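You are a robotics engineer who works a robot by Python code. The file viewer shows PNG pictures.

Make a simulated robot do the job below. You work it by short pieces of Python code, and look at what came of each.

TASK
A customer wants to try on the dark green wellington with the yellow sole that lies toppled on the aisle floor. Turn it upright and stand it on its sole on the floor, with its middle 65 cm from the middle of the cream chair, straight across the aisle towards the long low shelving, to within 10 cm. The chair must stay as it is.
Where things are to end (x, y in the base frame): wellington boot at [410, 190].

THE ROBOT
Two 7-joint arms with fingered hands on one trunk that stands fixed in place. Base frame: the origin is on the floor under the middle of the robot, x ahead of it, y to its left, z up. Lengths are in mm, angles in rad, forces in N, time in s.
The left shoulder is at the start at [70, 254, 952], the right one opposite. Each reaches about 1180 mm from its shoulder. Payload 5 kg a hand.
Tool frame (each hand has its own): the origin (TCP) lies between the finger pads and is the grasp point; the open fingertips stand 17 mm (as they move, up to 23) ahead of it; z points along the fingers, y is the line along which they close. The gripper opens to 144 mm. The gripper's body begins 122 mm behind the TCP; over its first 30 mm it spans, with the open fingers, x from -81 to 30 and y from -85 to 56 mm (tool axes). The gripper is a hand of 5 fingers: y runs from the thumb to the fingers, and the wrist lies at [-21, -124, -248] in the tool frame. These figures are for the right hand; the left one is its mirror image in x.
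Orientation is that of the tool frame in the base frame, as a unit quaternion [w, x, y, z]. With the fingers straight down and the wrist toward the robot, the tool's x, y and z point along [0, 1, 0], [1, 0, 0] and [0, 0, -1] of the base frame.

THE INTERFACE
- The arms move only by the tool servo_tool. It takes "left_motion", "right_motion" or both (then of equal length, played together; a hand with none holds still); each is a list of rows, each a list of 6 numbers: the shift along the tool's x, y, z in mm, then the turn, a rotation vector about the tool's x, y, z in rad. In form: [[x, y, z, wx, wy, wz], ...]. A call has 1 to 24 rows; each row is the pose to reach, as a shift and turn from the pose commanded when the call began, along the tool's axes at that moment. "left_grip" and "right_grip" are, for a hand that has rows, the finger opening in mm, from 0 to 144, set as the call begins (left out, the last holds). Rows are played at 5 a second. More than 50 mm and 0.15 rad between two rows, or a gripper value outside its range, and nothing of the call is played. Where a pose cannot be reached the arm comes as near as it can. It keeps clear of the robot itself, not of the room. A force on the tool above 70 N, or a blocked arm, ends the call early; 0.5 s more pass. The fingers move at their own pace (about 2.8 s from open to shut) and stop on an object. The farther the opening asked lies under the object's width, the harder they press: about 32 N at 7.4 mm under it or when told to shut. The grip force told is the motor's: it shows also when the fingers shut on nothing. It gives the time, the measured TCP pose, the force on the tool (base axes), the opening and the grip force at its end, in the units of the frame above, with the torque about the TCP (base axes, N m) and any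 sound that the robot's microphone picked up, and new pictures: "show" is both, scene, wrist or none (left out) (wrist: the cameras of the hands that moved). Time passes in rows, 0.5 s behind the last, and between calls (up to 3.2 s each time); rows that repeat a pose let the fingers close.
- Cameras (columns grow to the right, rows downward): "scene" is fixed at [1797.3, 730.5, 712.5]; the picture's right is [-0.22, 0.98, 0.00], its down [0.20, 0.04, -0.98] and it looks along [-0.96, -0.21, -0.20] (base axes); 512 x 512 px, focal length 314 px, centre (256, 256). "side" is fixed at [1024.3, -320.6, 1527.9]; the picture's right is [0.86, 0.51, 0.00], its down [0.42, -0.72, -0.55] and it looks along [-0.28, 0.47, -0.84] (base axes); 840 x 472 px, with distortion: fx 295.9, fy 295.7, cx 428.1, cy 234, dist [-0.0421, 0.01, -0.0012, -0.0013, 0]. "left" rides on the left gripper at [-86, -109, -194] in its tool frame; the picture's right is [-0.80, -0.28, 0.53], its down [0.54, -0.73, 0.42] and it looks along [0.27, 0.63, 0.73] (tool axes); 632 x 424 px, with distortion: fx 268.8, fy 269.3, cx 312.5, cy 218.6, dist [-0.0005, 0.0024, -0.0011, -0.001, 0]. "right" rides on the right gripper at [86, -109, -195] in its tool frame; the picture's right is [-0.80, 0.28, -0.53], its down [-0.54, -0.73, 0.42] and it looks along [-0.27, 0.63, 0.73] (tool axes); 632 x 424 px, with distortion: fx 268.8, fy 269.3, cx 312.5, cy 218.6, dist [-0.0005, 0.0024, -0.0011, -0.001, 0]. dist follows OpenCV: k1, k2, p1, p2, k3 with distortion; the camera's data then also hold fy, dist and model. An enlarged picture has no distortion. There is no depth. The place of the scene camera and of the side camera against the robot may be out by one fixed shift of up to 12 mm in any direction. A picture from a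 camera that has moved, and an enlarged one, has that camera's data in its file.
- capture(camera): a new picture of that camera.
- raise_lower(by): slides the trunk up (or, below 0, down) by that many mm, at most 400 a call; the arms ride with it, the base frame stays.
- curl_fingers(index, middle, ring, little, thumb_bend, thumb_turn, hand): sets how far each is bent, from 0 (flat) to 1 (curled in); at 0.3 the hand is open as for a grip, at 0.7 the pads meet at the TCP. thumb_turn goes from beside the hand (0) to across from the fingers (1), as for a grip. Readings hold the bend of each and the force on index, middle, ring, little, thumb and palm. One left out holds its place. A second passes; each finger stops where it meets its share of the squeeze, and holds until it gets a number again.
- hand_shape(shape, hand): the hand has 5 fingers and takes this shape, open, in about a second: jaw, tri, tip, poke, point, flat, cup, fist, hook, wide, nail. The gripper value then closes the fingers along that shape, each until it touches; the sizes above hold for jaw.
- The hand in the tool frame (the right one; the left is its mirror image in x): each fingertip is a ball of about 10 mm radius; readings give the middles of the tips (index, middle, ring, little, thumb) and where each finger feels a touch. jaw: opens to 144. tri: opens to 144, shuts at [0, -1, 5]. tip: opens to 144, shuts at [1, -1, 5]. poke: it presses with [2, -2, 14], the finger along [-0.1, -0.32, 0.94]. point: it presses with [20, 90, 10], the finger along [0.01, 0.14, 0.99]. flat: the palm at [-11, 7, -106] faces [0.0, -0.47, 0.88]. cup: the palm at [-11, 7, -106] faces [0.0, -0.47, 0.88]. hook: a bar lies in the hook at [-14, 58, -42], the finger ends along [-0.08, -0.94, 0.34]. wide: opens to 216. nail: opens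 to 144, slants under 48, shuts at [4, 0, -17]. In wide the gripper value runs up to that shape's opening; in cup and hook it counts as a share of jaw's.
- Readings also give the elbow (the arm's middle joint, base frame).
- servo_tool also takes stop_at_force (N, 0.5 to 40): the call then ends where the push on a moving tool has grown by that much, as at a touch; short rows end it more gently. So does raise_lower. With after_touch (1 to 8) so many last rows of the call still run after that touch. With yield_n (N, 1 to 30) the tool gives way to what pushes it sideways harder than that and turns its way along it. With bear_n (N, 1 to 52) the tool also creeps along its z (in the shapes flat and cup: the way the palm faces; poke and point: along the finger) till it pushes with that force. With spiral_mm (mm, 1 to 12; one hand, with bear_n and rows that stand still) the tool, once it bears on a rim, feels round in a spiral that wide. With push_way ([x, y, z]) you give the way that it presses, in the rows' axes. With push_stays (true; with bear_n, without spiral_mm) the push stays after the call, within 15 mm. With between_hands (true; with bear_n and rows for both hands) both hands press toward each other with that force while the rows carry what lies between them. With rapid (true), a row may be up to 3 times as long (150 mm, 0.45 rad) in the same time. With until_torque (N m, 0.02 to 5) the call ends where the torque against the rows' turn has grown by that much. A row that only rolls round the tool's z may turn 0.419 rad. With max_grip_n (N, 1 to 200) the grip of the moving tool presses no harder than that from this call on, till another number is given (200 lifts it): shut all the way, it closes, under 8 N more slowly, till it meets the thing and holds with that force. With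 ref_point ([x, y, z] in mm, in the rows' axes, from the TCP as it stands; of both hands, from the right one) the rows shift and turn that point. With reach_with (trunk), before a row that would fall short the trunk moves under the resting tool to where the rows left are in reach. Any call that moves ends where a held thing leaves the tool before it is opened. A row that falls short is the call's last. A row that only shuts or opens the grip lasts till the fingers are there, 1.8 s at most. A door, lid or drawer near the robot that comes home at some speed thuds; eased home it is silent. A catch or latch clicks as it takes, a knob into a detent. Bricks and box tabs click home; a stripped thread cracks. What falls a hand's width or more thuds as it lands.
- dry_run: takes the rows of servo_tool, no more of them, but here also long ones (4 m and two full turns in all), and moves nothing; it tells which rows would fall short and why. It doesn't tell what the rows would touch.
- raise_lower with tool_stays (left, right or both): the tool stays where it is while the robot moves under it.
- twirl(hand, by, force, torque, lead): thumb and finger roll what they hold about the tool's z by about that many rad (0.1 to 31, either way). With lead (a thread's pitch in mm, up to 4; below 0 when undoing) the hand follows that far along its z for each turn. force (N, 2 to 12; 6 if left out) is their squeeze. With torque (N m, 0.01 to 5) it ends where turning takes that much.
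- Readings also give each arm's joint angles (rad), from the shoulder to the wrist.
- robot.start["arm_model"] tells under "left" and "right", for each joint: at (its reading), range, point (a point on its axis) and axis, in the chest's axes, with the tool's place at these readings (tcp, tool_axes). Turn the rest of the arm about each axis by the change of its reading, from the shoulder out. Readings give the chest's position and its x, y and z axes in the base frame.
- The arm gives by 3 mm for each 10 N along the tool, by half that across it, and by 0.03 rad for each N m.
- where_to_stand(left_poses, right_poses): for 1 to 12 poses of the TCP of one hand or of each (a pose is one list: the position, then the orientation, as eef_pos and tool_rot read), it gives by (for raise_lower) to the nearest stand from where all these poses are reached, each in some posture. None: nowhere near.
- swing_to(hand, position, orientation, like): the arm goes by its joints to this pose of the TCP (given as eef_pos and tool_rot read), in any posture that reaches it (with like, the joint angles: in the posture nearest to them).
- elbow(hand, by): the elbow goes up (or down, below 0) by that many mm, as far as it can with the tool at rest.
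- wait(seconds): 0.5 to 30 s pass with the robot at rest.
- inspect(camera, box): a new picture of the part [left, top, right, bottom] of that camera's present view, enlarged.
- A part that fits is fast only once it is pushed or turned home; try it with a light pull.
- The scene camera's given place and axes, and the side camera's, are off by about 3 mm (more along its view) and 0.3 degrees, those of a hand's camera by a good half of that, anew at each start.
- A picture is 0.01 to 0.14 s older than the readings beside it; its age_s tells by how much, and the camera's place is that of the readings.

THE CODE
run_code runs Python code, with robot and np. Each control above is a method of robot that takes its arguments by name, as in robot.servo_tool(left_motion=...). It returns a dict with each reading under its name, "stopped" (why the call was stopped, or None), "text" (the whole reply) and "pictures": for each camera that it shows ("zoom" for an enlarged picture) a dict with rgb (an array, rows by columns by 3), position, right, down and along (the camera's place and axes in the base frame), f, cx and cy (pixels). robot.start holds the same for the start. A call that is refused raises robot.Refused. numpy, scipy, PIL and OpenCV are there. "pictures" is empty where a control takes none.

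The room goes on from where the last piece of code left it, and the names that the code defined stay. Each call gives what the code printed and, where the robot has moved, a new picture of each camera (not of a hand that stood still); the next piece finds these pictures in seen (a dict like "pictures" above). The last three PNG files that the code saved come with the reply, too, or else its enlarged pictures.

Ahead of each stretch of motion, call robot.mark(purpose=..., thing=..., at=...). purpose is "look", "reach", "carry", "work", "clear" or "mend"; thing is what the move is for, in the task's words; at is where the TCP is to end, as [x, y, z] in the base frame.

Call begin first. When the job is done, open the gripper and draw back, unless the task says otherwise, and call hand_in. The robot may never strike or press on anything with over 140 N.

Request:
begin()

```text
The code runs in /workdir/runs/start0.
clock: 0.0
left_eef_pos: [625.9, 174.7, 304.5]
left_tool_rot: [0.0, 0.707, 0.707, -0.001]
left_ft_force: [-0.4, -0.8, 1.2]
left_moment: [-0.03, 0.01, 0.0]
left_finger_gap: 143.7
left_finger_force: 0.1
left_shape: jaw
left_bend: [0.3, 0.3, 0.3, 0.3, 0.3, 0.97]
left_finger forces: [0.0, 0.0, 0.0, 0.0, 0.1, 0.0]
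left_fingertips: [[-9.4, 81.4, 5.5], [16.7, 82.4, 5.1], [39.0, 83.1, -0.2], [60.4, 79.9, -27.4], [-0.1, -83.5, 3.5]]
left_joint angles: [0.028, 0.323, -0.414, 1.881, 0.002, -1.192, 0.518]
left_elbow: [114.8, 388.2, 506.3]
right_eef_pos: [605.3, -304.3, 299.5]
right_tool_rot: [-0.001, 0.707, 0.707, 0.0]
right_ft_force: [0.5, 0.4, -0.8]
right_moment: [-0.01, 0.0, -0.01]
right_finger_gap: 143.8
right_finger_force: 0.1
right_shape: jaw
right_bend: [0.3, 0.3, 0.3, 0.3, 0.3, 0.97]
right_finger forces: [0.0, 0.0, 0.0, 0.1, 0.0, 0.0]
right_fingertips: [[8.9, 81.2, 5.0], [-15.6, 82.5, 6.5], [-39.1, 83.5, -0.1], [-60.9, 79.7, -25.7], [0.4, -83.2, 2.7]]
right_joint angles: [-0.007, 0.667, -0.431, 1.908, 0.223, -1.037, 0.641]
right_elbow: [98.1, -528.6, 573.1]
trunk travel left (down, up): [-50.0, 890.0]
chest position: [3.2, -0.4, 952.4]
chest axes: [[1.0, 0.0, -0.0034], [0.0, 1.0, 0.0007], [0.0034, -0.0007, 1.0]]
at 0 s; pictures: scene, right, left, side
```

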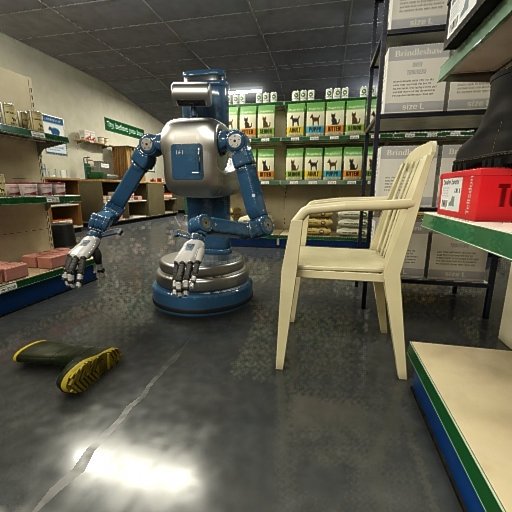

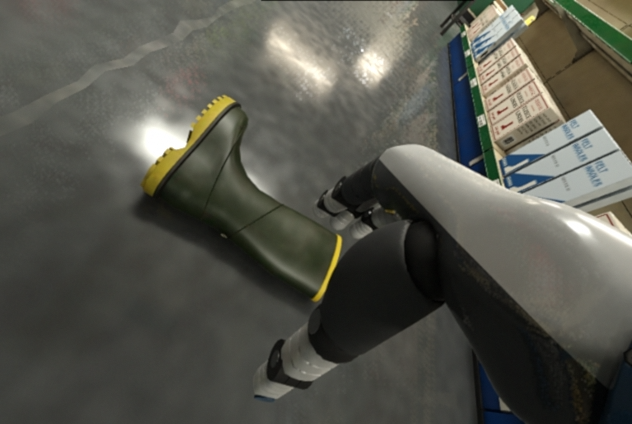

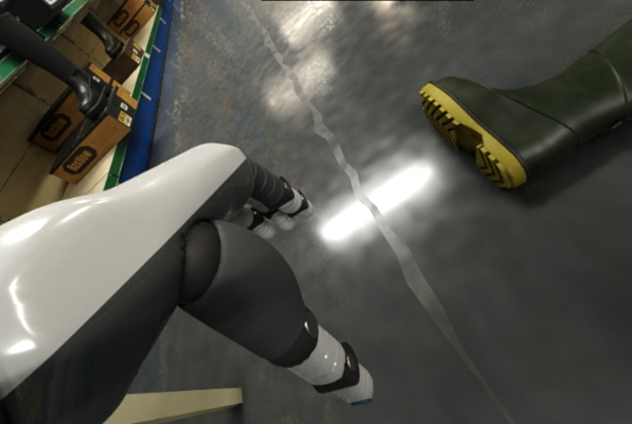

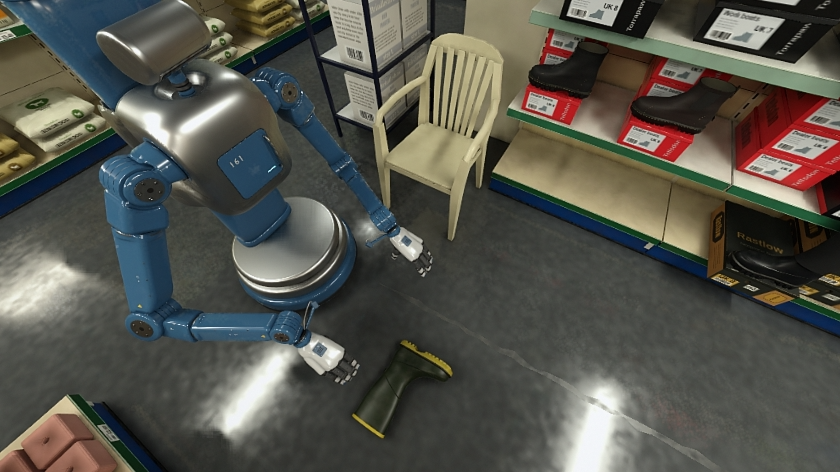

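```python
import json
from PIL import Image
print(robot.start.keys())
for k,v in robot.start['pictures'].items():
    print(k,{a:(b if a!='rgb' else b.shape) for a,b in v.items()})
print(robot.start['arm_model'])
z1=robot.inspect(camera='side',box=[330,320,480,460])
z2=robot.inspect(camera='scene',box=[0,300,140,410])
z3=robot.inspect(camera='right',box=[120,70,380,330])
for z in (z1,z2,z3):
    print({a:(b if a!='rgb' else b.shape) for a,b in z['pictures']['zoom'].items()})
```

```text
dict_keys(['stopped', 'text', 'clock', 'left_eef_pos', 'left_tool_rot', 'left_ft_force', 'left_moment', 'left_finger_gap', 'left_finger_force', 'left_shape', 'left_bend', 'left_finger forces', 'left_fingertips', 'left_joint angles', 'left_elbow', 'right_eef_pos', 'right_tool_rot', 'right_ft_force', 'right_moment', 'right_finger_gap', 'right_finger_force', 'right_shape', 'right_bend', 'right_finger forces', 'right_fingertips', 'right_joint angles', 'right_elbow', 'trunk travel left (down, up)', 'chest position', 'chest axes', 'pictures', 'arm_model'])
scene {'position': array([1797.3,  730.5,  712.5]), 'right': array([-0.217 ,  0.9762,  0.    ]), 'down': array([ 0.1969,  0.0438, -0.9794]), 'along': array([-0.9561, -0.2125, -0.2017]), 'f': 314.0, 'cx': 256.0, 'cy': 256.0, 'age_s': 0.026, 'rgb': (512, 512, 3)}
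right {'position': array([ 497.2, -218. ,  494.1]), 'right': array([ 0.2837, -0.7969,  0.5334]), 'down': array([-0.7262, -0.5418, -0.4232]), 'along': array([ 0.6262, -0.2673, -0.7324]), 'f': 268.8, 'cx': 312.5, 'cy': 218.6, 'fy': 269.3, 'dist': array([-0.0005,  0.0024, -0.0011, -0.001 ,  0.    ]), 'model': 'radial', 'age_s': 0.031, 'rgb': (424, 632, 3)}
left {'position': array([516.3,  87.7, 500. ]), 'right': array([-0.2837, -0.7969, -0.5334]), 'down': array([-0.7272,  0.5413, -0.422 ]), 'along': array([ 0.6251,  0.2682, -0.733 ]), 'f': 268.8, 'cx': 312.5, 'cy': 218.6, 'fy': 269.3, 'dist': array([-0.0005,  0.0024, -0.0011, -0.001 ,  0.    ]), 'model': 'radial', 'age_s': 0.024, 'rgb': (424, 632, 3)}
side {'position': array([1024.3, -320.6, 1527.9]), 'right': array([0.8625, 0.5061, 0.    ]), 'down': array([ 0.4233, -0.7213, -0.5482]), 'along': array([-0.2774,  0.4728, -0.8364]), 'f': 295.9, 'cx': 428.1, 'cy': 234.0, 'fy': 295.7, 'dist': array([-0.0421,  0.01  , -0.0012, -0.0013,  0.    ]), 'model': 'radial', 'age_s': 0.021, 'rgb': (472, 840, 3)}
{'left': {'at': [0.0274, 0.32289, -0.41399, 1.88216, 0.00227, -1.19241, 0.51836], 'range': [[-1.15192, 2.96706], [-0.40143, 2.56563], [-2.56563, 2.56563], [0.03491, 2.51327], [-2.86234, 2.86234], [-2.00713, 2.00713], [-3.00197, 3.00197]], 'point': [[66.7, 172.4, 0.5], [66.7, 254.4, 0.5], [70.8, 298.9, -132.6], [112.7, 389.2, -446.7], [243.3, 332.0, -452.4], [497.7, 196.8, -394.8], [531.0, 196.8, -438.5]], 'axis': [[0.0, -1.0, 0.0007], [0.9995, 0.0, 0.0308], [-0.0292, -0.3166, 0.9481], [-0.3932, -0.8684, -0.3021], [-0.8659, 0.4602, -0.1962], [-0.3939, -0.8689, -0.2999], [-0.6065, 0.0005, 0.7951]], 'slides': [False, False, False, False, False, False, False], 'tcp': [623.4, 175.4, -642.3], 'tool_axes': [[-0.0001, 1.0, -0.0007], [1.0,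 0.0001, 0.0059], [0.0059, -0.0007, -1.0]]}, 'right': {'at': [-0.0075, 0.66637, -0.43092, 1.90834, 0.22358, -1.0362, 0.64019], 'range': [[-1.15192, 2.96706], [-0.40143, 2.56563], [-2.56563, 2.56563], [0.03491, 2.51327], [-2.86234, 2.86234], [-2.00713, 2.00713], [-3.00197, 3.00197]], 'point': [[66.7, -171.0, 0.8], [66.7, -253.0, 0.8], [66.3, -339.9, -109.5], [97.1, -531.0, -376.0], [226.1, -476.6, -403.4], [478.0, -325.5, -399.6], [511.3, -325.5, -443.3]], 'axis': [[0.0, -1.0, 0.0007], [-1.0, 0.0, 0.0041], [-0.0032, -0.6187, -0.7856], [0.42, -0.7138, 0.5604], [0.8574, 0.5145, 0.0129], [0.4755, -0.8014, 0.3629], [0.6064, -0.0004, -0.7952]], 'slides': [False, False, False, False, False, False, False], 'tcp': [603.7, -304.3, -647.1], 'tool_axes': [[-0.0006, 1.0, -0.0009], [1.0, 0.0006, 0.0057], [0.0057, -0.0009, -1.0]]}}
{'position': array([1024.3, -320.6, 1527.9]), 'right': array([0.8625, 0.5061, 0.    ]), 'down': array([ 0.4233, -0.7213, -0.5482]), 'along': array([-0.2774,  0.4728, -0.8364]), 'f': 960.6, 'cx': 496.1, 'cy': -280.6, 'age_s': 0.021, 'rgb': (475, 840, 3)}
{'position': array([1797.3,  730.5,  712.5]), 'right': array([-0.217 ,  0.9762,  0.    ]), 'down': array([ 0.1969,  0.0438, -0.9794]), 'along': array([-0.9561, -0.2125, -0.2017]), 'f': 1148.3, 'cx': 936.2, 'cy': -106.1, 'age_s': 0.026, 'rgb': (512, 512, 3)}
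{'position': array([ 497.2, -218. ,  494.1]), 'right': array([ 0.2837, -0.7969,  0.5334]), 'down': array([-0.7262, -0.5418, -0.4232]), 'along': array([ 0.6262, -0.2673, -0.7324]), 'f': 436.5, 'cx': 416.9, 'cy': 240.4, 'age_s': 0.031, 'rgb': (421, 632, 3)}
at 0 s; pictures: 002_zoom.png, 003_zoom.png, 004_zoom.png
```

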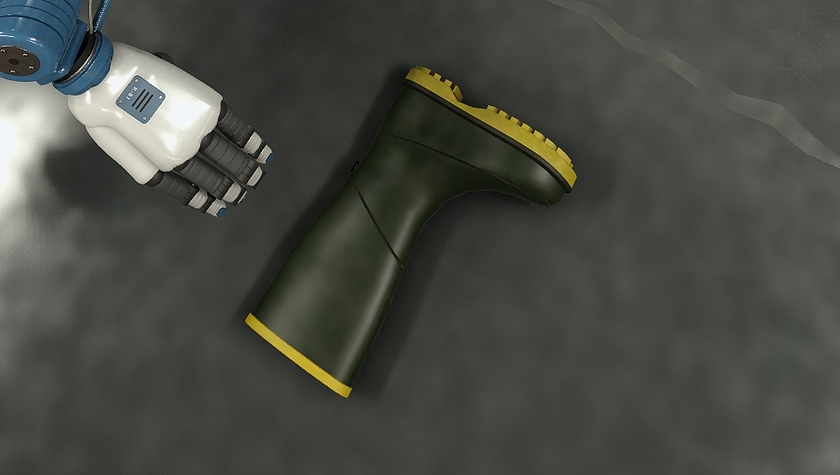

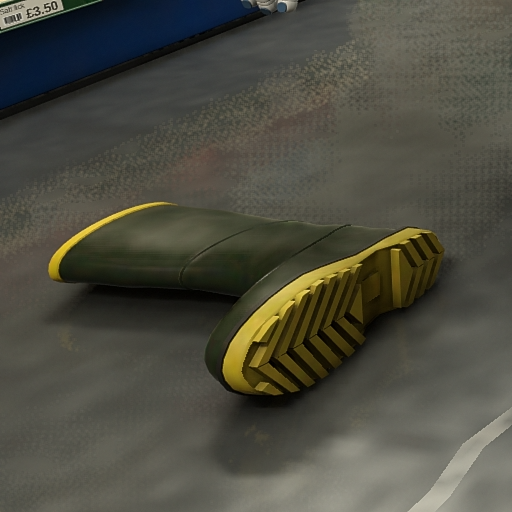

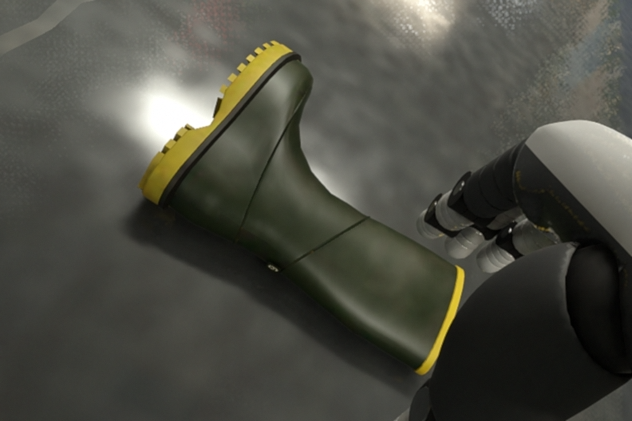

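```python
import cv2
from scipy.spatial.transform import Rotation as Rot
np.set_printoptions(precision=1,suppress=True,linewidth=150)
def ray(c,u,v):
    if 'dist' in c and c['dist'] is not None:
        K=np.array([[c['f'],0,c['cx']],[0,c.get('fy',c['f']),c['cy']],[0,0,1]])
        x,y=cv2.undistortPoints(np.array([[[u,v]]],float),K,np.array(c['dist']))[0,0]
    else:
        x=(u-c['cx'])/c['f'];y=(v-c['cy'])/c['f']
    d=x*np.array(c['right'])+y*np.array(c['down'])+np.array(c['along'])
    return np.array(c['position']),d/np.linalg.norm(d)
def onz(c,u,v,z=0):
    p,d=ray(c,u,v);return p+d*(z-p[2])/d[2]
def tri(*obs):
    A=np.zeros((3,3));b=np.zeros(3);rs=[]
    for c,u,v in obs:
        p,d=ray(c,u,v);M=np.eye(3)-np.outer(d,d);A+=M;b+=M@p;rs.append((p,M))
    X=np.linalg.solve(A,b)
    return X,[round(float(np.linalg.norm(M@(X-p))),1) for p,M in rs]
def proj(c,P):
    P=np.atleast_2d(P)-c['position']
    Q=np.stack([P@c['right'],P@c['down'],P@c['along']],1)
    K=np.array([[c['f'],0,c['cx']],[0,c.get('fy',c['f']),c['cy']],[0,0,1]])
    d=np.array(c['dist']) if 'dist' in c else np.zeros(5)
    return cv2.projectPoints(Q.astype(float),np.zeros(3),np.zeros(3),K,d)[0][:,0]
Zs,Zc,Zr=[z['pictures']['zoom'] for z in (z1,z2,z3)]
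S=robot.start['pictures']
z4=robot.inspect(camera='left',box=[400,10,632,210]);Zl=z4['pictures']['zoom']
z5=robot.inspect(camera='side',box=[350,20,530,260]);z6=robot.inspect(camera='scene',box=[240,130,480,400])
for n,(u,v) in dict(heel=(410,72),toe=(575,180),top_back=(248,318),top_front=(349,394),ank_back=(355,170),ank_front=(430,220),shaft_mid=(345,275)).items():
    print(n,onz(Zs,u,v,50))
print('buckle',tri((Zs,355,166),(Zr,273,268)))
print('top back',tri((Zs,248,318),(Zr,422,372),(Zc,170,204)))
print('top front',tri((Zs,349,394),(Zr,460,268),(Zc,54,275)))
```

```text
heel [740.4 -88.9  50. ]
toe [1019.5  -94.    50. ]
top_back [ 727.7 -455.3   50. ]
top_front [ 888.5 -455.2   50. ]
ank_back [ 746.5 -239.4   50. ]
ank_front [ 871.3 -238.8   50. ]
shaft_mid [ 808.7 -351.4   50. ]
buckle (array([ 739.4, -235.6,   29.3]), [1.7, 1.7])
top back (array([ 724.3, -458.8,   47.8]), [4.3, 13.5, 14.4])
top front (array([ 886.3, -458.5,   47.9]), [3.7, 3.8, 3.6])
at 0 s; pictures: 005_zoom.png, 006_zoom.png, 007_zoom.png
```

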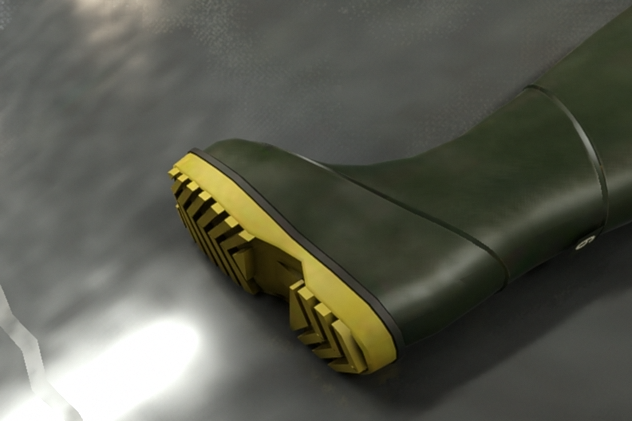

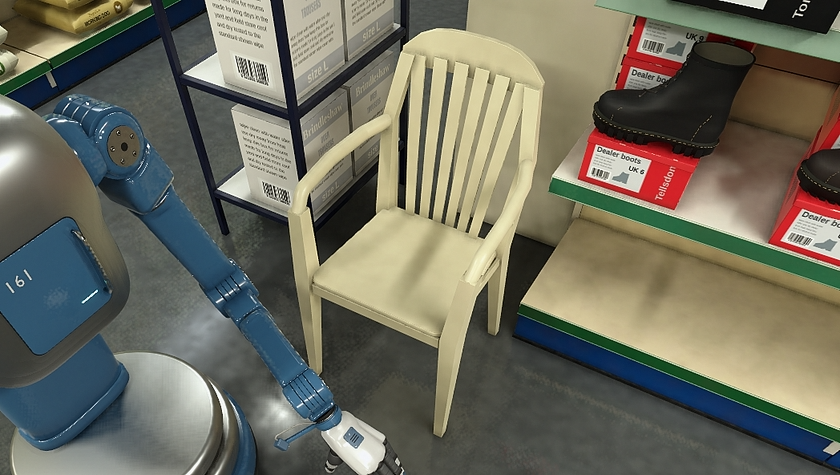

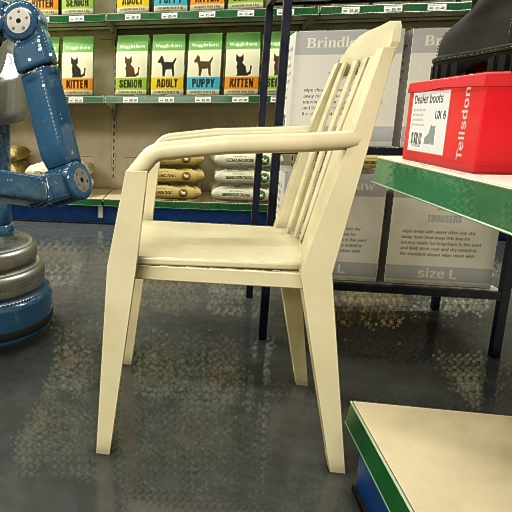

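```python
Z5=z5['pictures']['zoom'];Z6=z6['pictures']['zoom']
f=[onz(Z5,439,435),onz(Z5,493,334),onz(Z5,316,373)]
print(f)
g=[onz(Z6,103,454),onz(Z6,337,472),onz(Z6,127,364),onz(Z6,302,385)]
print(g,np.mean(g,0))
# base
print('base',[onz(S['scene'],u,v) for u,v in [(200,319),(153,301),(252,301),(230,315)]])
print('base side',[onz(S['side'],u,v,60) for u,v in [(340,289),(355,255),(300,310),(260,303)]])
for nm,c in dict(Zs=Zs,Zc=Zc,Zr=Zr,Zl=Zl).items():
    Image.fromarray(c['rgb']).save(nm+'.png')
def polymask(c,pts):
    m=np.zeros(c['rgb'].shape[:2],np.uint8);cv2.fillPoly(m,[np.array(pts,np.int32)],1);return m
ms=polymask(Zs,[(405,78),(411,67),(424,66),(448,79),(463,89),(463,102),(475,107),(490,105),(520,121),(548,138),(568,156),(577,177),(570,191),(562,196),(553,205),(540,205),(510,196),(490,191),(467,191),(447,200),(430,219),(417,245),(404,268),(392,299),(375,342),(352,389),(349,398),(300,367),(245,321),(250,313),(275,274),(300,238),(330,203),(351,175),(370,151),(386,122),(398,97)])
mr=polymask(Zr,[(140,185),(152,157),(185,125),(198,128),(212,123),(219,97),(232,75),(253,51),(274,40),(292,48),(303,61),(312,76),(311,94),(301,121),(301,145),(310,170),(330,192),(368,217),(410,238),(457,265),(464,268),(463,290),(450,335),(431,370),(422,375),(415,371),(370,341),(330,310),(300,285),(272,270),(240,246),(200,228),(165,206),(150,200)])
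mc=polymask(Zc,[(49,269),(56,252),(80,232),(120,212),(150,203),(175,204),(230,213),(280,220),(330,224),(370,227),(400,229),(418,227),(436,233),(444,251),(441,275),(425,297),(400,307),(375,318),(364,332),(361,350),(330,373),(290,392),(255,396),(230,391),(210,374),(205,354),(213,331),(238,297),(190,290),(130,286),(64,282),(54,280)])
ml=polymask(Zl,[(167,173),(178,160),(192,149),(205,149),(215,141),(240,138),(275,145),(305,155),(330,164),(375,164),(420,155),(460,135),(495,110),(527,87),(570,55),(632,5),(632,218),(608,228),(580,251),(545,268),(508,290),(470,311),(435,334),(402,351),(390,365),(365,375),(340,371),(310,352),(290,328),(285,300),(255,294),(225,277),(195,247),(177,212)])
G=np.stack(np.meshgrid(np.arange(700,1050,3.),np.arange(-480,-50,3.),np.arange(0,160,3.),indexing='ij'),-1)
P=G.reshape(-1,3);keep=np.ones(len(P),bool)
for c,m in ((Zs,ms),(Zr,mr),(Zc,mc),(Zl,ml)):
    m=cv2.dilate(m,np.ones((3,3),np.uint8))
    uv=np.round(proj(c,P)).astype(int);ins=(uv[:,0]>=0)&(uv[:,0]<m.shape[1])&(uv[:,1]>=0)&(uv[:,1]<m.shape[0])
    ok=np.ones(len(P),bool);ok[ins]=m[uv[ins,1],uv[ins,0]]>0;keep&=ok
V=P[keep]
for y in np.arange(-465,-60,15):
    s=V[abs(V[:,1]-y)<1.6]
    if len(s):print(y,s.min(0)[[0,2]],s.max(0)[[0,2]],s.mean(0)[[0,2]])
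import matplotlib;matplotlib.use('Agg');import matplotlib.pyplot as plt
fig,ax=plt.subplots(2,4,figsize=(16,8))
for a,y in zip(ax.ravel(),[-450,-399,-351,-300,-261,-231,-171,-111]):
    s=V[abs(V[:,1]-y)<1.6];a.plot(s[:,0],s[:,2],'.');a.set_title(str(y));a.set_aspect('equal');a.grid()
plt.savefig('sec.png')
```

```text
[array([657.4, 575.4,   0. ]), array([ 623.7, 1046.9,    0. ]), array([181.7, 583.5,   0. ])]
[array([641.6, 571.2,   0. ]), array([ 603.5, 1048. ,    0. ]), array([154.4, 570.5,   0. ]), array([ 191.2, 1048. ,    0. ])] [397.7 809.5   0. ]
base [array([226.5,  54.5,   0. ]), array([  12.8, -366.1,    0. ]), array([-129.7,  275. ,    0. ]), array([132.8, 203.9,   0. ])]
base side [array([311.2, -28.9,  60. ]), array([251.8, 175.9,  60. ]), array([ 208.3, -224.2,   60. ]), array([   1.3, -304.7,   60. ])]
-465 [721.   0.] [862.  57.] [792.8  21.6]
-450 [721.   0.] [886.  90.] [798.3  41.9]
-435 [721.   0.] [886.  96.] [798.8  44.5]
-420 [721.   0.] [883. 105.] [798.7  45.9]
-405 [721.   0.] [883. 108.] [798.5  46.8]
-390 [721.   0.] [877. 111.] [797.8  47.1]
-375 [724.   0.] [877. 114.] [797.5  47.3]
-360 [724.   0.] [874. 114.] [797.2  47. ]
-345 [727.   0.] [871. 111.] [796.6  46.9]
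-330 [727.   0.] [871. 111.] [796.4  46.4]
-315 [730.   0.] [868. 108.] [796.8  46. ]
-300 [733.   0.] [868. 108.] [797.2  45.6]
-285 [736.   0.] [868. 108.] [798.9  44.1]
-270 [739.   0.] [868. 108.] [802.2  42.6]
-255 [739.   0.] [868. 105.] [803.7  41.7]
-240 [739.   0.] [871. 108.] [804.4  41.8]
-225 [742.   0.] [874. 108.] [806.1  41.8]
-210 [742.   0.] [877. 105.] [809.5  42. ]
-195 [745.   0.] [889. 108.] [814.3  43. ]
-180 [742.   0.] [904. 111.] [820.6  44.3]
-165 [742.   0.] [937. 114.] [834.9  46. ]
-150 [742.   0.] [991. 120.] [860.1  48.6]
-135 [739.   0.] [1009.  129.] [869.7  54. ]
-120 [739.   0.] [1015.  144.] [873.1  58.6]
-105 [736.   0.] [1021.  153.] [875.4  62.6]
-90 [736.   3.] [1021.  138.] [879.1  61.4]
-75 [754.  15.] [991.  96.] [891.7  51.5]
Traceback (most recent call last):
  File "code3", line 28, in <module>
    import matplotlib;matplotlib.use('Agg');import matplotlib.pyplot as plt
    ^^^^^^^^^^^^^^^^^
ModuleNotFoundError: No module named 'matplotlib'
at 0 s; pictures: Zc.png, Zr.png, Zl.png
```

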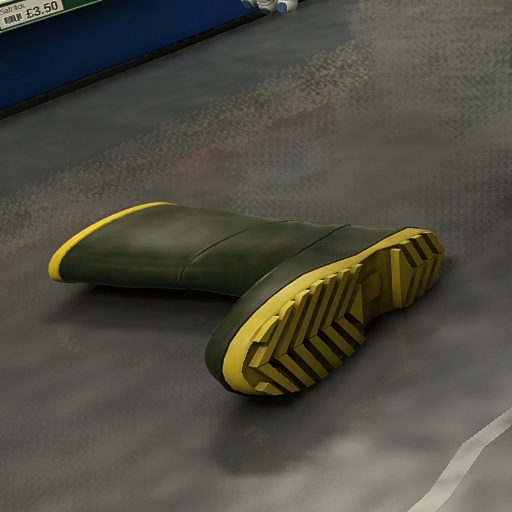

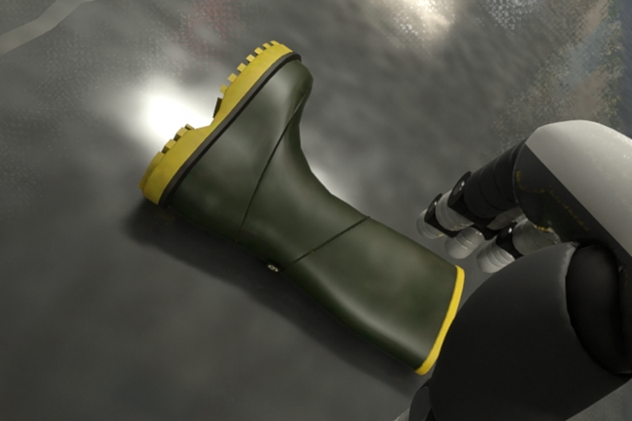

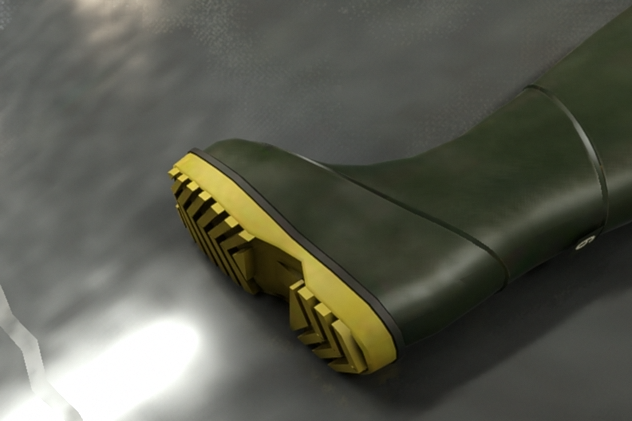

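```python
import os
for n in ('Zs','Zc','Zr','Zl'): os.remove(n+'.png')
a=robot.inspect(camera='scene',box=[48,335,133,405]);A1=a['pictures']['zoom']
a=robot.inspect(camera='left',box=[410,70,545,200]);A2=a['pictures']['zoom']
a=robot.inspect(camera='side',box=[385,330,465,390]);A3=a['pictures']['zoom']
for y in [-450,-399,-351,-300,-261,-231]:
    s=V[abs(V[:,1]-y)<1.6]
    print(y,[(int(z),int(s[s[:,2]==z][:,0].min()),int(s[s[:,2]==z][:,0].max())) for z in np.arange(0,110,12) if (s[:,2]==z).any()])
```

```text
-450 [(0, 730, 823), (12, 724, 841), (24, 721, 859), (36, 724, 877), (48, 724, 886), (60, 733, 874), (72, 757, 865), (84, 784, 844)]
-399 [(0, 733, 814), (12, 727, 835), (24, 721, 853), (36, 724, 871), (48, 724, 880), (60, 736, 871), (72, 754, 859), (84, 775, 850), (96, 793, 841), (108, 814, 829)]
-351 [(0, 739, 814), (12, 733, 829), (24, 727, 847), (36, 727, 868), (48, 730, 868), (60, 739, 862), (72, 757, 853), (84, 775, 847), (96, 796, 835), (108, 811, 826)]
-300 [(0, 748, 820), (12, 742, 829), (24, 736, 844), (36, 736, 862), (48, 739, 865), (60, 739, 856), (72, 757, 847), (84, 778, 835), (96, 796, 826), (108, 814, 817)]
-261 [(0, 751, 868), (12, 745, 868), (24, 739, 865), (36, 739, 862), (48, 742, 862), (60, 745, 853), (72, 757, 844), (84, 778, 835), (96, 796, 826), (108, 817, 817)]
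-231 [(0, 751, 868), (12, 745, 868), (24, 742, 871), (36, 745, 871), (48, 745, 865), (60, 748, 853), (72, 754, 844), (84, 778, 832), (96, 799, 823), (108, 817, 817)]
at 0 s; pictures: 008_zoom.png, 009_zoom.png, 010_zoom.png
```

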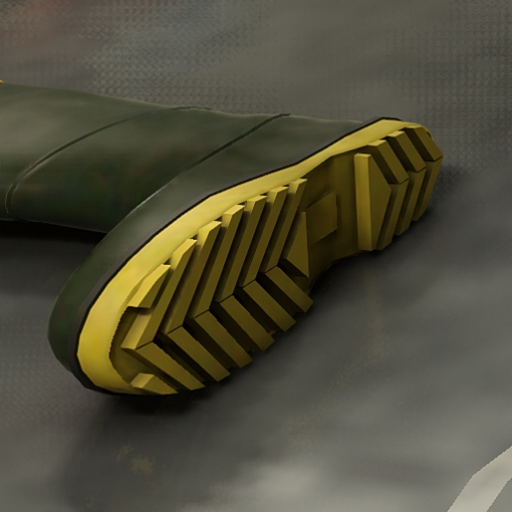

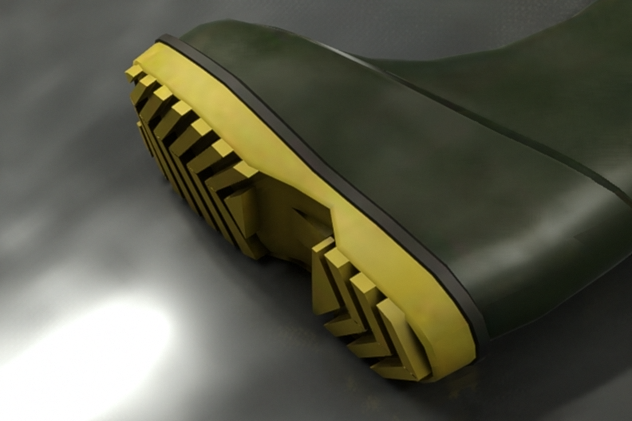

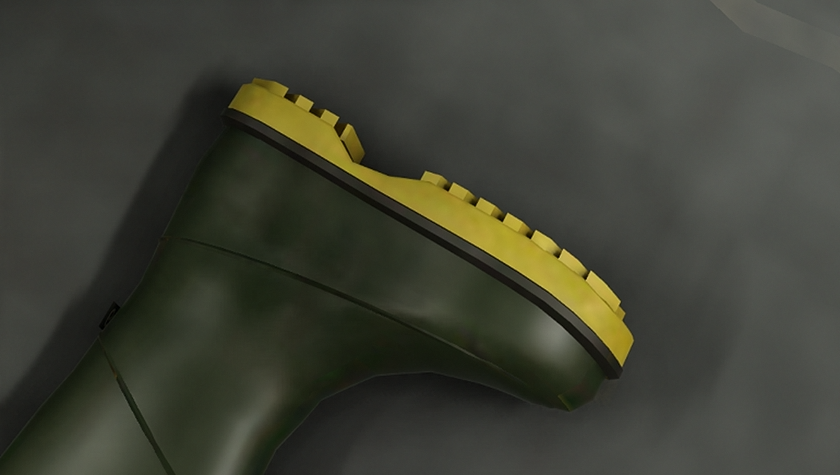

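```python
pts={'heel_up':[(A1,367,154),(A2,312,249),(A3,349,124)],
'heel_lo':[(A1,372,250),(A2,314,314)],
'fore_up':[(A1,306,179),(A2,248,178),(A3,426,170)],
'fore_lo':[(A1,313,303),(A2,257,260)],
'fore2_up':[(A1,286,187),(A2,223,158),(A3,454,182)],
'fore3_up':[(A1,266,196),(A2,201,136),(A3,481,197)],
'fore4_up':[(A1,244,207),(A2,181,116),(A3,508,212)],
'heel2_up':[(A1,384,140),(A2,338,270),(A3,324,109)],
'heel3_up':[(A1,403,131),(A2,362,293),(A3,299,95)],
}
T={}
for k,o in pts.items():
    T[k],e=tri(*o);print(k,T[k],e)
X=np.array([T[k] for k in T]);c0=X.mean(0);u_,s_,vt=np.linalg.svd(X-c0);print('normal',np.round(vt[2],3).tolist(),(X-c0)@vt[2])
n=vt[2]
def onplane(c,u,v,p0,n):
    p,d=ray(c,u,v);return p+d*((p0-p)@n)/(d@n)
for uv in [(154,343),(183,325),(209,309),(234,295),(257,281),(279,268),(391,186),(409,176),(426,166)]:
    print(uv,onplane(A1,*uv,c0,n))
# base profile
b1=robot.inspect(camera='scene',box=[140,200,270,330])
b2=robot.inspect(camera='side',box=[210,170,400,330])
```

```text
heel_up [810.5 -77.9  81.2] [8.1, 8.2, 4.3]
heel_lo [813.1 -79.2  15.3] [7.2, 7.2]
fore_up [865.1 -79.5  92.5] [8.2, 8.5, 5.1]
fore_lo [868.9 -80.9  11.3] [6.6, 6.6]
fore2_up [883.6 -77.8  97.2] [8.8, 8.9, 5.1]
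fore3_up [902.  -77.3 101.6] [8.1, 8.4, 4.8]
fore4_up [920.4 -77.2 104.9] [7.9, 8.0, 4.6]
heel2_up [792.2 -78.4  81.2] [8.6, 8.7, 4.9]
heel3_up [774.4 -78.2  78.8] [7.8, 8.1, 4.4]
normal [0.001, 1.0, -0.027] [ 0.3  0.8 -1.5 -0.6  0.1  0.5  0.6 -0.2  0.1]
(154, 343) [1001.1  -78.7   72.6]
(183, 325) [979.9 -78.8  70.2]
(209, 309) [960.2 -78.8  67.9]
(234, 295) [940.7 -78.9  64.8]
(257, 281) [922.1 -78.9  62.5]
(279, 268) [903.7 -79.   59.9]
(391, 186) [799.2 -78.9  56.7]
(409, 176) [780.9 -78.9  53.9]
(426, 166) [763.1 -79.   51.6]
at 0 s; pictures: 011_zoom.png, 012_zoom.png
```

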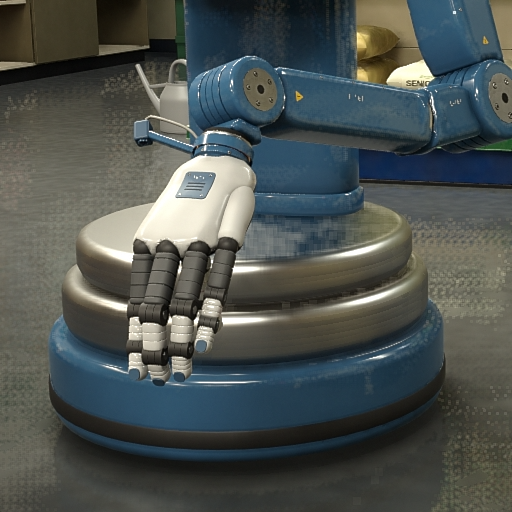

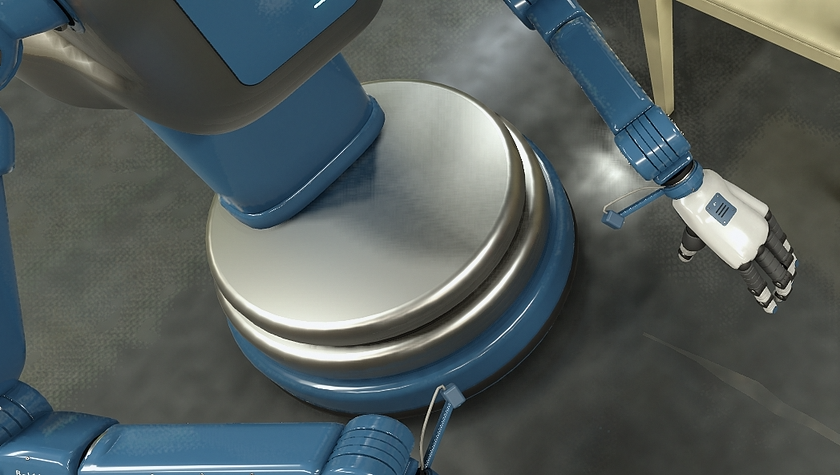

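```python
from scipy.optimize import least_squares
B1=b1['pictures']['zoom'];B2=b2['pictures']['zoom']
print('buckle hands',tri((Zr,273,268),(Zl,585,242)))
allp=dict(pts);allp['buckle']=[(Zr,273,268),(Zl,585,242),(A3,109,316)]
allp['fore_up']=pts['fore_up']+[(Zr,219,97)]
fixed=[id(x) for x in (A1,A3,Zs,Zc,B1,B2)]
def sh(c,s):
    if id(c) in fixed:
        c=dict(c);c['position']=c['position']+s
    return c
def res(s):
    r=[]
    for k,o in allp.items():
        oo=[(sh(c,s),u,v) for c,u,v in o]
        X,_=tri(*oo)
        for c,u,v in oo:
            p,d=ray(c,u,v);r+=list((np.eye(3)-np.outer(d,d))@(X-p))
    return np.r_[r,0.1*s]
sol=least_squares(res,np.zeros(3));print('shift',sol.x,np.abs(sol.fun).max())
for k,o in allp.items(): print(k,tri(*[(sh(c,sol.x),u,v) for c,u,v in o]))
def Rq(q): return Rot.from_quat([q[1],q[2],q[3],q[0]]).as_matrix()
st=robot.start
for h in ('left','right'):
    Pp=np.array(st[h+'_eef_pos'])+np.array(st[h+'_fingertips'])@Rq(st[h+'_tool_rot']).T
    print(h,Pp);print(proj(B1,Pp),proj(B2,Pp) if h=='left' else proj(Zs,Pp))
# base radii
for u,v in [(48,385),(446,375),(62,300),(428,295),(76,248),(412,243)]:
    p,d=ray(B1,u,v);t=-(p[:2]@d[:2])/(d[:2]@d[:2]);X=p+t*d;print('base r,z',np.linalg.norm(X[:2]).round(),X[2].round())
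```

```text
buckle hands (array([ 737.8, -237.2,   29.2]), [1.3, 1.3])
shift [ -4.8  -0.6 -24.4] 2.4360561571422306
heel_up (array([812. , -78.5,  66. ]), [1.7, 0.4, 1.6])
heel_lo (array([818.5, -78.2,  -0.3]), [0.8, 0.8])
fore_up (array([866.3, -80.5,  77.2]), [1.0, 1.0, 2.0, 1.8])
fore_lo (array([874.8, -79.3,  -3.3]), [0.0, 0.0])
fore2_up (array([885. , -78.1,  83.1]), [1.7, 0.2, 1.6])
fore3_up (array([903.4, -77.5,  87.7]), [1.2, 0.6, 1.4])
fore4_up (array([921.7, -77.2,  91.3]), [1.4, 1.1, 1.7])
heel2_up (array([793.7, -79.2,  65.7]), [2.1, 0.8, 1.5])
heel3_up (array([775.8, -79. ,  63. ]), [1.5, 0.4, 1.2])
buckle (array([ 738.7, -237.2,   28.1]), [1.0, 1.7, 1.0])
left [[707.3 165.3 298.9]
 [708.3 191.4 299.3]
 [709.  213.7 304.5]
 [705.8 235.1 331.7]
 [542.4 174.6 301.1]]
[[143.9 385.1]
 [167.5 387. ]
 [187.7 383.8]
 [207.9 358.2]
 [218.2 336.7]] [[766.5 309.3]
 [775.5 296.5]
 [783.  284.2]
 [788.2 264.9]
 [682.4 257.2]]
right [[ 686.5 -295.4  294.4]
 [ 687.8 -319.9  292.9]
 [ 688.8 -343.4  299.4]
 [ 685.  -365.2  325. ]
 [ 522.1 -303.9  296.9]]
[[-232.4  352.8]
 [-252.1  353. ]
 [-271.6  346.2]
 [-288.4  321.8]
 [-138.4  310.4]] [[260.8 154.4]
 [248.9 174.8]
 [235.6 193.6]
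 [215.5 207.2]
 [149.4  86.9]]
base r,z 322.0 83.0
base r,z 305.0 62.0
base r,z 293.0 214.0
base r,z 277.0 195.0
base r,z 268.0 293.0
base r,z 252.0 280.0
at 0 s; pictures: none, as the robot has not moved
```

```python
AM=robot.start['arm_model']
def fk(h,q,chest=np.array([3.2,-0.4,952.4])):
    m=AM[h];R=np.eye(3);t=np.zeros(3);ptsj=[]
    for i in range(7):
        p=np.array(m['point'][i]);ax=np.array(m['axis'][i]);ax=ax/np.linalg.norm(ax)
        ptsj.append(R@p+t+chest)
        Ri=Rot.from_rotvec(ax*(q[i]-m['at'][i])).as_matrix()
        t=R@(p-Ri@p)+t;R=R@Ri
    return R@np.array(m['tcp'])+t+chest,R@np.array(m['tool_axes']).T,np.array(ptsj)
def ik(h,p,Rm,q0,chest,w=3.):
    rg=np.array(AM[h]['range'])
    def r(q):
        P_,R_,_=fk(h,q,chest)
        return np.r_[P_-p,300*Rot.from_matrix(R_.T@Rm).as_rotvec(),w*(q-q0)]
    s=least_squares(r,np.clip(q0,rg[:,0]+1e-3,rg[:,1]-1e-3),bounds=(rg[:,0],rg[:,1]))
    return s.x,np.linalg.norm(s.fun[:6])
def qR(Rm):
    x,y,z,w=Rot.from_matrix(Rm).as_quat();return [w,x,y,z]
Rx=lambda d:Rot.from_euler('x',d,degrees=True).as_matrix()
Ry=lambda d:Rot.from_euler('y',d,degrees=True).as_matrix()
Rz=lambda d:Rot.from_euler('z',d,degrees=True).as_matrix()
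Rdown=np.array([[0,1,0],[1,0,0],[0,0,-1.]]).T
def rows_for(p0,R0,poses):
    return [list(map(float,np.r_[R0.T@(p-p0),Rot.from_matrix(R0.T@Rm).as_rotvec()])) for p,Rm in poses]
from scipy.spatial.transform import Slerp
def slerp(Ra,Rb,s): return Ra@Rot.from_rotvec(s*Rot.from_matrix(Ra.T@Rb).as_rotvec()).as_matrix()
# boot frame: origin on sole plane under the 'middle', x toe, z up the shaft
Rb0=Ry(-5)@Rx(90)   # columns toe, left, up
print(Rb0.round(2).tolist())
Ob0=np.array([855,-79,43.])
pg=np.array([807,-237,37.])
chest=np.array([3.2,-0.4,905])
p0=np.array(st['right_eef_pos']);R0=Rq(st['right_tool_rot'])
np.set_printoptions(precision=2)
for a in (0,15):
    Rg=Ry(-5)@Rx(a)@Rdown
    q=np.array(st['right_joint angles'])
    for s in np.linspace(0,1,8): q,e=ik('right',p0+(pg-p0)*s,slerp(R0,Rg,s),q,chest)
    print('a',a,'grasp',q,e);qg=q
    for psi in (120,135,150,165):
        Rb1=Rz(psi);Ob1=np.array([410,190,0.])
        D=Rb1@Rb0.T;p1=Ob1+D@(pg-Ob0);R1=D@Rg
        q=qg.copy();em=0
        for s in np.linspace(0,1,25):
            q,e=ik('right',pg+(p1-pg)*s+np.array([0,0,120*np.sin(np.pi*s)]),slerp(Rg,R1,s),q,chest);em=max(em,e)
        J=fk('right',q,chest)[2]
        print(psi,p1.round(),q,round(em,1),'elbow',J[3].round(),'wrist',J[5].round())
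        print('   ',robot.where_to_stand(right_poses=[list(pg)+qR(Rg),list(p1)+qR(R1)])['text'])
```

```text
[[1.0, -0.09, -0.0], [0.0, 0.0, -1.0], [0.09, 1.0, 0.0]]
a 0 grasp [ 0.46  0.2  -0.57  0.73  0.04 -0.39  0.56] 0.031515159112970904
120 [436. 149. 158.] [-0.27 -0.02 -0.38  1.23 -1.15  0.9  -0.78] 0.0 elbow [ -23. -233.  446.] wrist [283. -83. 179.]
    by: None
135 [445. 157. 158.] [-0.08  0.13 -0.6   1.14 -1.07  0.98 -0.69] 0.0 elbow [  64. -293.  438.] wrist [ 358. -106.  179.]
    by: None
150 [453. 167. 158.] [ 0.13  0.16 -0.79  0.99 -1.01  1.15 -0.66] 0.0 elbow [ 158. -305.  448.] wrist [ 436. -110.  179.]
    by: None
165 [457. 179. 158.] [ 0.34  0.1  -0.96  0.73 -0.97  1.37 -0.68] 0.0 elbow [ 248. -272.  472.] wrist [513. -93. 179.]
    by: None
a 15 grasp [ 0.52  0.28 -0.73  0.61  1.06 -0.23 -0.1 ] 0.305117316537534
120 [436. 149. 158.] [ 0.01  0.36 -1.07  1.44 -0.44  0.28 -0.83] 0.1 elbow [  91. -392.  458.] wrist [295. -76. 243.]
    by: None
135 [445. 157. 158.] [ 0.32  0.43 -1.4   1.36 -0.29  0.42 -0.78] 0.1 elbow [ 213. -417.  490.] wrist [368. -96. 243.]
    by: None
150 [453. 167. 158.] [ 0.56  0.38 -1.66  1.23 -0.24  0.63 -0.71] 0.1 elbow [ 306. -396.  526.] wrist [443. -98. 243.]
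    by: None
165 [457. 179. 158.] [ 0.72  0.26 -1.84  1.03 -0.24  0.89 -0.66] 0.1 elbow [ 368. -342.  554.] wrist [517. -79. 243.]
    by: None
at 0 s; pictures: scene, side
```

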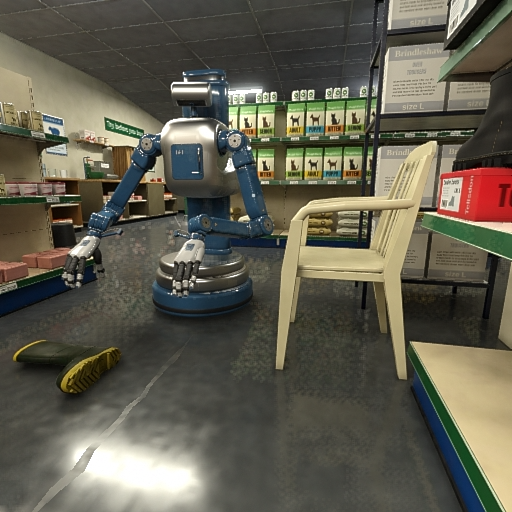

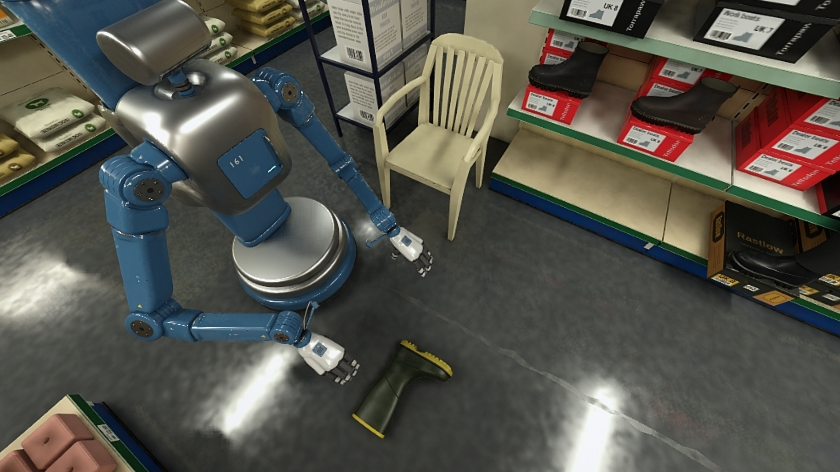

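```python
for a in (0,15):
    Rg=Ry(-5)@Rx(a)@Rdown
    print('grasp',a,robot.where_to_stand(right_poses=[list(pg)+qR(Rg)])['text'])
    print(robot.dry_run(right_motion=rows_for(p0,R0,[(pg+[0,0,120],Rg),(pg,Rg)]))['text'])
    for psi in (135,150,165):
        Rb1=Rz(psi);Ob1=np.array([410,190,0.])
        D=Rb1@Rb0.T;p1=Ob1+D@(pg-Ob0);R1=D@Rg
        print('place',psi,robot.where_to_stand(right_poses=[list(p1)+qR(R1)])['text'])
```

```text
grasp 0 by: None
every row is in reach
right fingertips at the last pose, as now bent (base frame): [[889.0, -229.0, 41.0], [890.0, -254.0, 40.0], [890.0, -277.0, 46.0], [885.0, -298.0, 72.0], [725.0, -238.0, 29.0]]
place 135 by: 0.0
place 150 by: None
place 165 by: None
grasp 15 by: None
right hand would fall short: row 2 (row 2: the arm is stretched; short by 16.0 mm and 0.0 rad; the last pose is in reach with the trunk moved by -50.0 mm; with reach_with the robot looks for a place from which the rows are in reach)
right fingertips at the last pose, as now bent (base frame): [[888.0, -228.0, 43.0], [890.0, -251.0, 36.0], [891.0, -275.0, 36.0], [886.0, -303.0, 55.0], [725.0, -237.0, 29.0]]
place 135 by: 0.0
place 150 by: 0.0
place 165 by: 0.0
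at 0 s; pictures: scene, side
```

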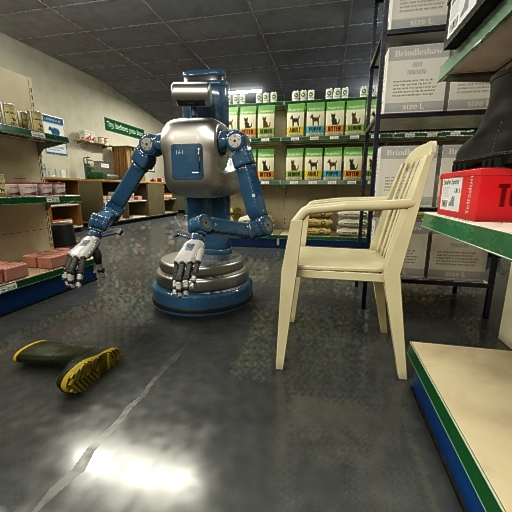

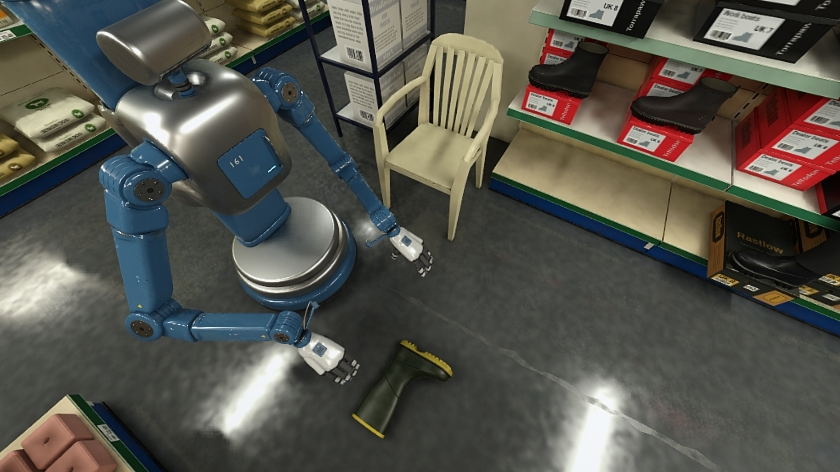

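```python
np.set_printoptions(precision=1)
a=15;Rg=Ry(-5)@Rx(a)@Rdown
pg=np.array([804,-237,37.])
Vb=V[(V[:,2]<100)&(V[:,1]<-76)][::15]
Vt=(Vb-pg)@Rg   # boot points in tool frame
def sm(s): s=np.clip(s,0,1);return s*s*(3-2*s)
psi=140;Rb1=Rz(psi);Ob1=np.array([418,190,0.])
D=Rb1@Rb0.T;p1=Ob1+D@(pg-Ob0);R1=D@Rg
print(p1,np.linalg.norm(Rot.from_matrix(D).as_rotvec()))
# left park: whole arm turned up about the shoulder's axis
ql=np.array(st['left_joint angles']);qlp=ql.copy();qlp[0]+=0.30;qlp[3]+=0.25
pl1,Rl1,Jl=fk('left',qlp,chest);print('left park',pl1,Jl[3],Jl[5],Rl1[:,2].round(2).tolist())
lpts=np.array([Jl[3]+(Jl[5]-Jl[3])*t for t in np.linspace(0,1,8)]+[pl1+Rl1@np.array(x) for x in st['left_fingertips']+[[-86,-109,-194],[0,0,-130]]])
q=np.array(st['right_joint angles'])
for s in np.linspace(0,1,8): q,e=ik('right',p0+(pg-p0)*s,slerp(R0,Rg,s),q,chest)
pa=pg+np.array([-15,0,60.])
for s in np.linspace(0,1,13):
    Rm=slerp(Rg,R1,s)
    p=pa+(p1-pa)*s
    low=(Vt@Rm.T)[:,2].min();p[2]=55-low
    W=Vt@Rm.T+p
    q,e=ik('right',p,Rm,q,chest);J=fk('right',q,chest)[2]
    cam=p+Rm@np.array([86,-109,-195])
    dl=np.min(np.linalg.norm(W[:,None]-lpts[None],axis=2))
    print(round(s,2),p,'top',W[:,2].max().round(),'rmin',np.linalg.norm(W[:,:2],axis=1).min().round(),'left',dl.round(),'cam',cam,'wr',J[5],'el',J[3],q.round(2).tolist(),round(e,1))
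```

```text
[458.3 158.2 158. ] 2.59356424596948
left park [761.1 123.7 588.8] [246.2 388.9 492. ] [533.6 178.8 739.4] [0.49, -0.11, -0.86]
0.0 [ 789. -237.   92.] top 154.0 rmin 726.0 left 456.0 cam [ 662.1 -204.4  292.3] wr [ 644.8 -322.   314.4] el [ 261.1 -396.3  501.8] [0.37, 0.35, -0.55, 0.98, 0.63, -0.42, 0.23] 0.1
0.08 [ 761.4 -204.1  108.6] top 188.0 rmin 676.0 left 428.0 cam [ 602.6 -181.   286.2] wr [ 598.9 -298.5  314. ] el [ 219.1 -411.1  489.8] [0.27, 0.38, -0.58, 1.14, 0.55, -0.33, 0.18] 0.0
0.17 [ 733.9 -171.1  125.9] top 224.0 rmin 631.0 left 378.0 cam [ 548.5 -163.4  277.2] wr [ 557.3 -278.6  312.5] el [ 188.1 -425.5  485.6] [0.21, 0.42, -0.62, 1.26, 0.49, -0.23, 0.11] 0.0
0.25 [ 706.3 -138.2  143.1] top 261.0 rmin 589.0 left 332.0 cam [ 501.2 -150.8  265.8] wr [ 520.7 -261.5  310.1] el [ 166.8 -439.4  486. ] [0.16, 0.45, -0.68, 1.35, 0.42, -0.11, 0.03] 0.0
0.33 [ 678.8 -105.3  159.5] top 297.0 rmin 552.0 left 308.0 cam [ 461.4 -142.4  252.6] wr [ 489.5 -246.6  306.9] el [ 153.9 -451.7  488.9] [0.13, 0.49, -0.75, 1.41, 0.35, -0.01, -0.04] 0.0
0.42 [651.2 -72.3 175.3] top 337.0 rmin 521.0 left 296.0 cam [ 429.8 -137.   239.2] wr [ 463.9 -232.9  304.2] el [ 148.  -462.1  492.9] [0.13, 0.52, -0.82, 1.45, 0.27, 0.1, -0.11] 0.0
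0.5 [623.7 -39.4 191.2] top 375.0 rmin 493.0 left 294.0 cam [ 406.5 -133.3  227.6] wr [ 443.6 -219.7  303.4] el [ 148.3 -470.7  497.4] [0.13, 0.54, -0.9, 1.49, 0.18, 0.18, -0.19] 0.0
0.58 [596.1  -6.5 203.8] top 409.0 rmin 471.0 left 220.0 cam [ 391.4 -130.   215.9] wr [ 428.6 -205.9  302.1] el [ 154.4 -476.1  501.5] [0.16, 0.56, -0.98, 1.51, 0.09, 0.26, -0.26] 0.0
0.67 [568.5  26.5 212.7] top 433.0 rmin 454.0 left 162.0 cam [ 383.8 -125.6  204.5] wr [ 418.  -190.8  300.2] el [ 165.6 -477.6  504.9] [0.19, 0.56, -1.06, 1.52, -0.01, 0.32, -0.33] 0.0
0.75 [541.   59.4 217.4] top 448.0 rmin 436.0 left 148.0 cam [ 382.9 -118.8  194. ] wr [ 411.2 -173.4  298. ] el [ 181.1 -475.1  507.5] [0.23, 0.56, -1.15, 1.52, -0.11, 0.36, -0.4] 0.0
0.83 [513.4  92.3 220.6] top 455.0 rmin 414.0 left 149.0 cam [ 387.4 -108.5  187.8] wr [ 407.2 -153.   298.4] el [ 200.7 -469.6  510.4] [0.29, 0.55, -1.25, 1.52, -0.22, 0.39, -0.46] 0.0
0.92 [485.9 125.2 219.6] top 452.0 rmin 393.0 left 160.0 cam [395.8 -93.6 183.7] wr [ 404.8 -129.   298.8] el [ 224.  -459.4  513.3] [0.35, 0.53, -1.35, 1.51, -0.32, 0.4, -0.51] 0.0
1.0 [458.3 158.2 214. ] top 445.0 rmin 376.0 left 185.0 cam [406.4 -73.2 181.4] wr [ 403.  -101.1  298.9] el [ 250.3 -443.4  516.5] [0.42, 0.49, -1.45, 1.49, -0.43, 0.4, -0.55] 0.0
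at 0 s; pictures: none, as the robot has not moved
```

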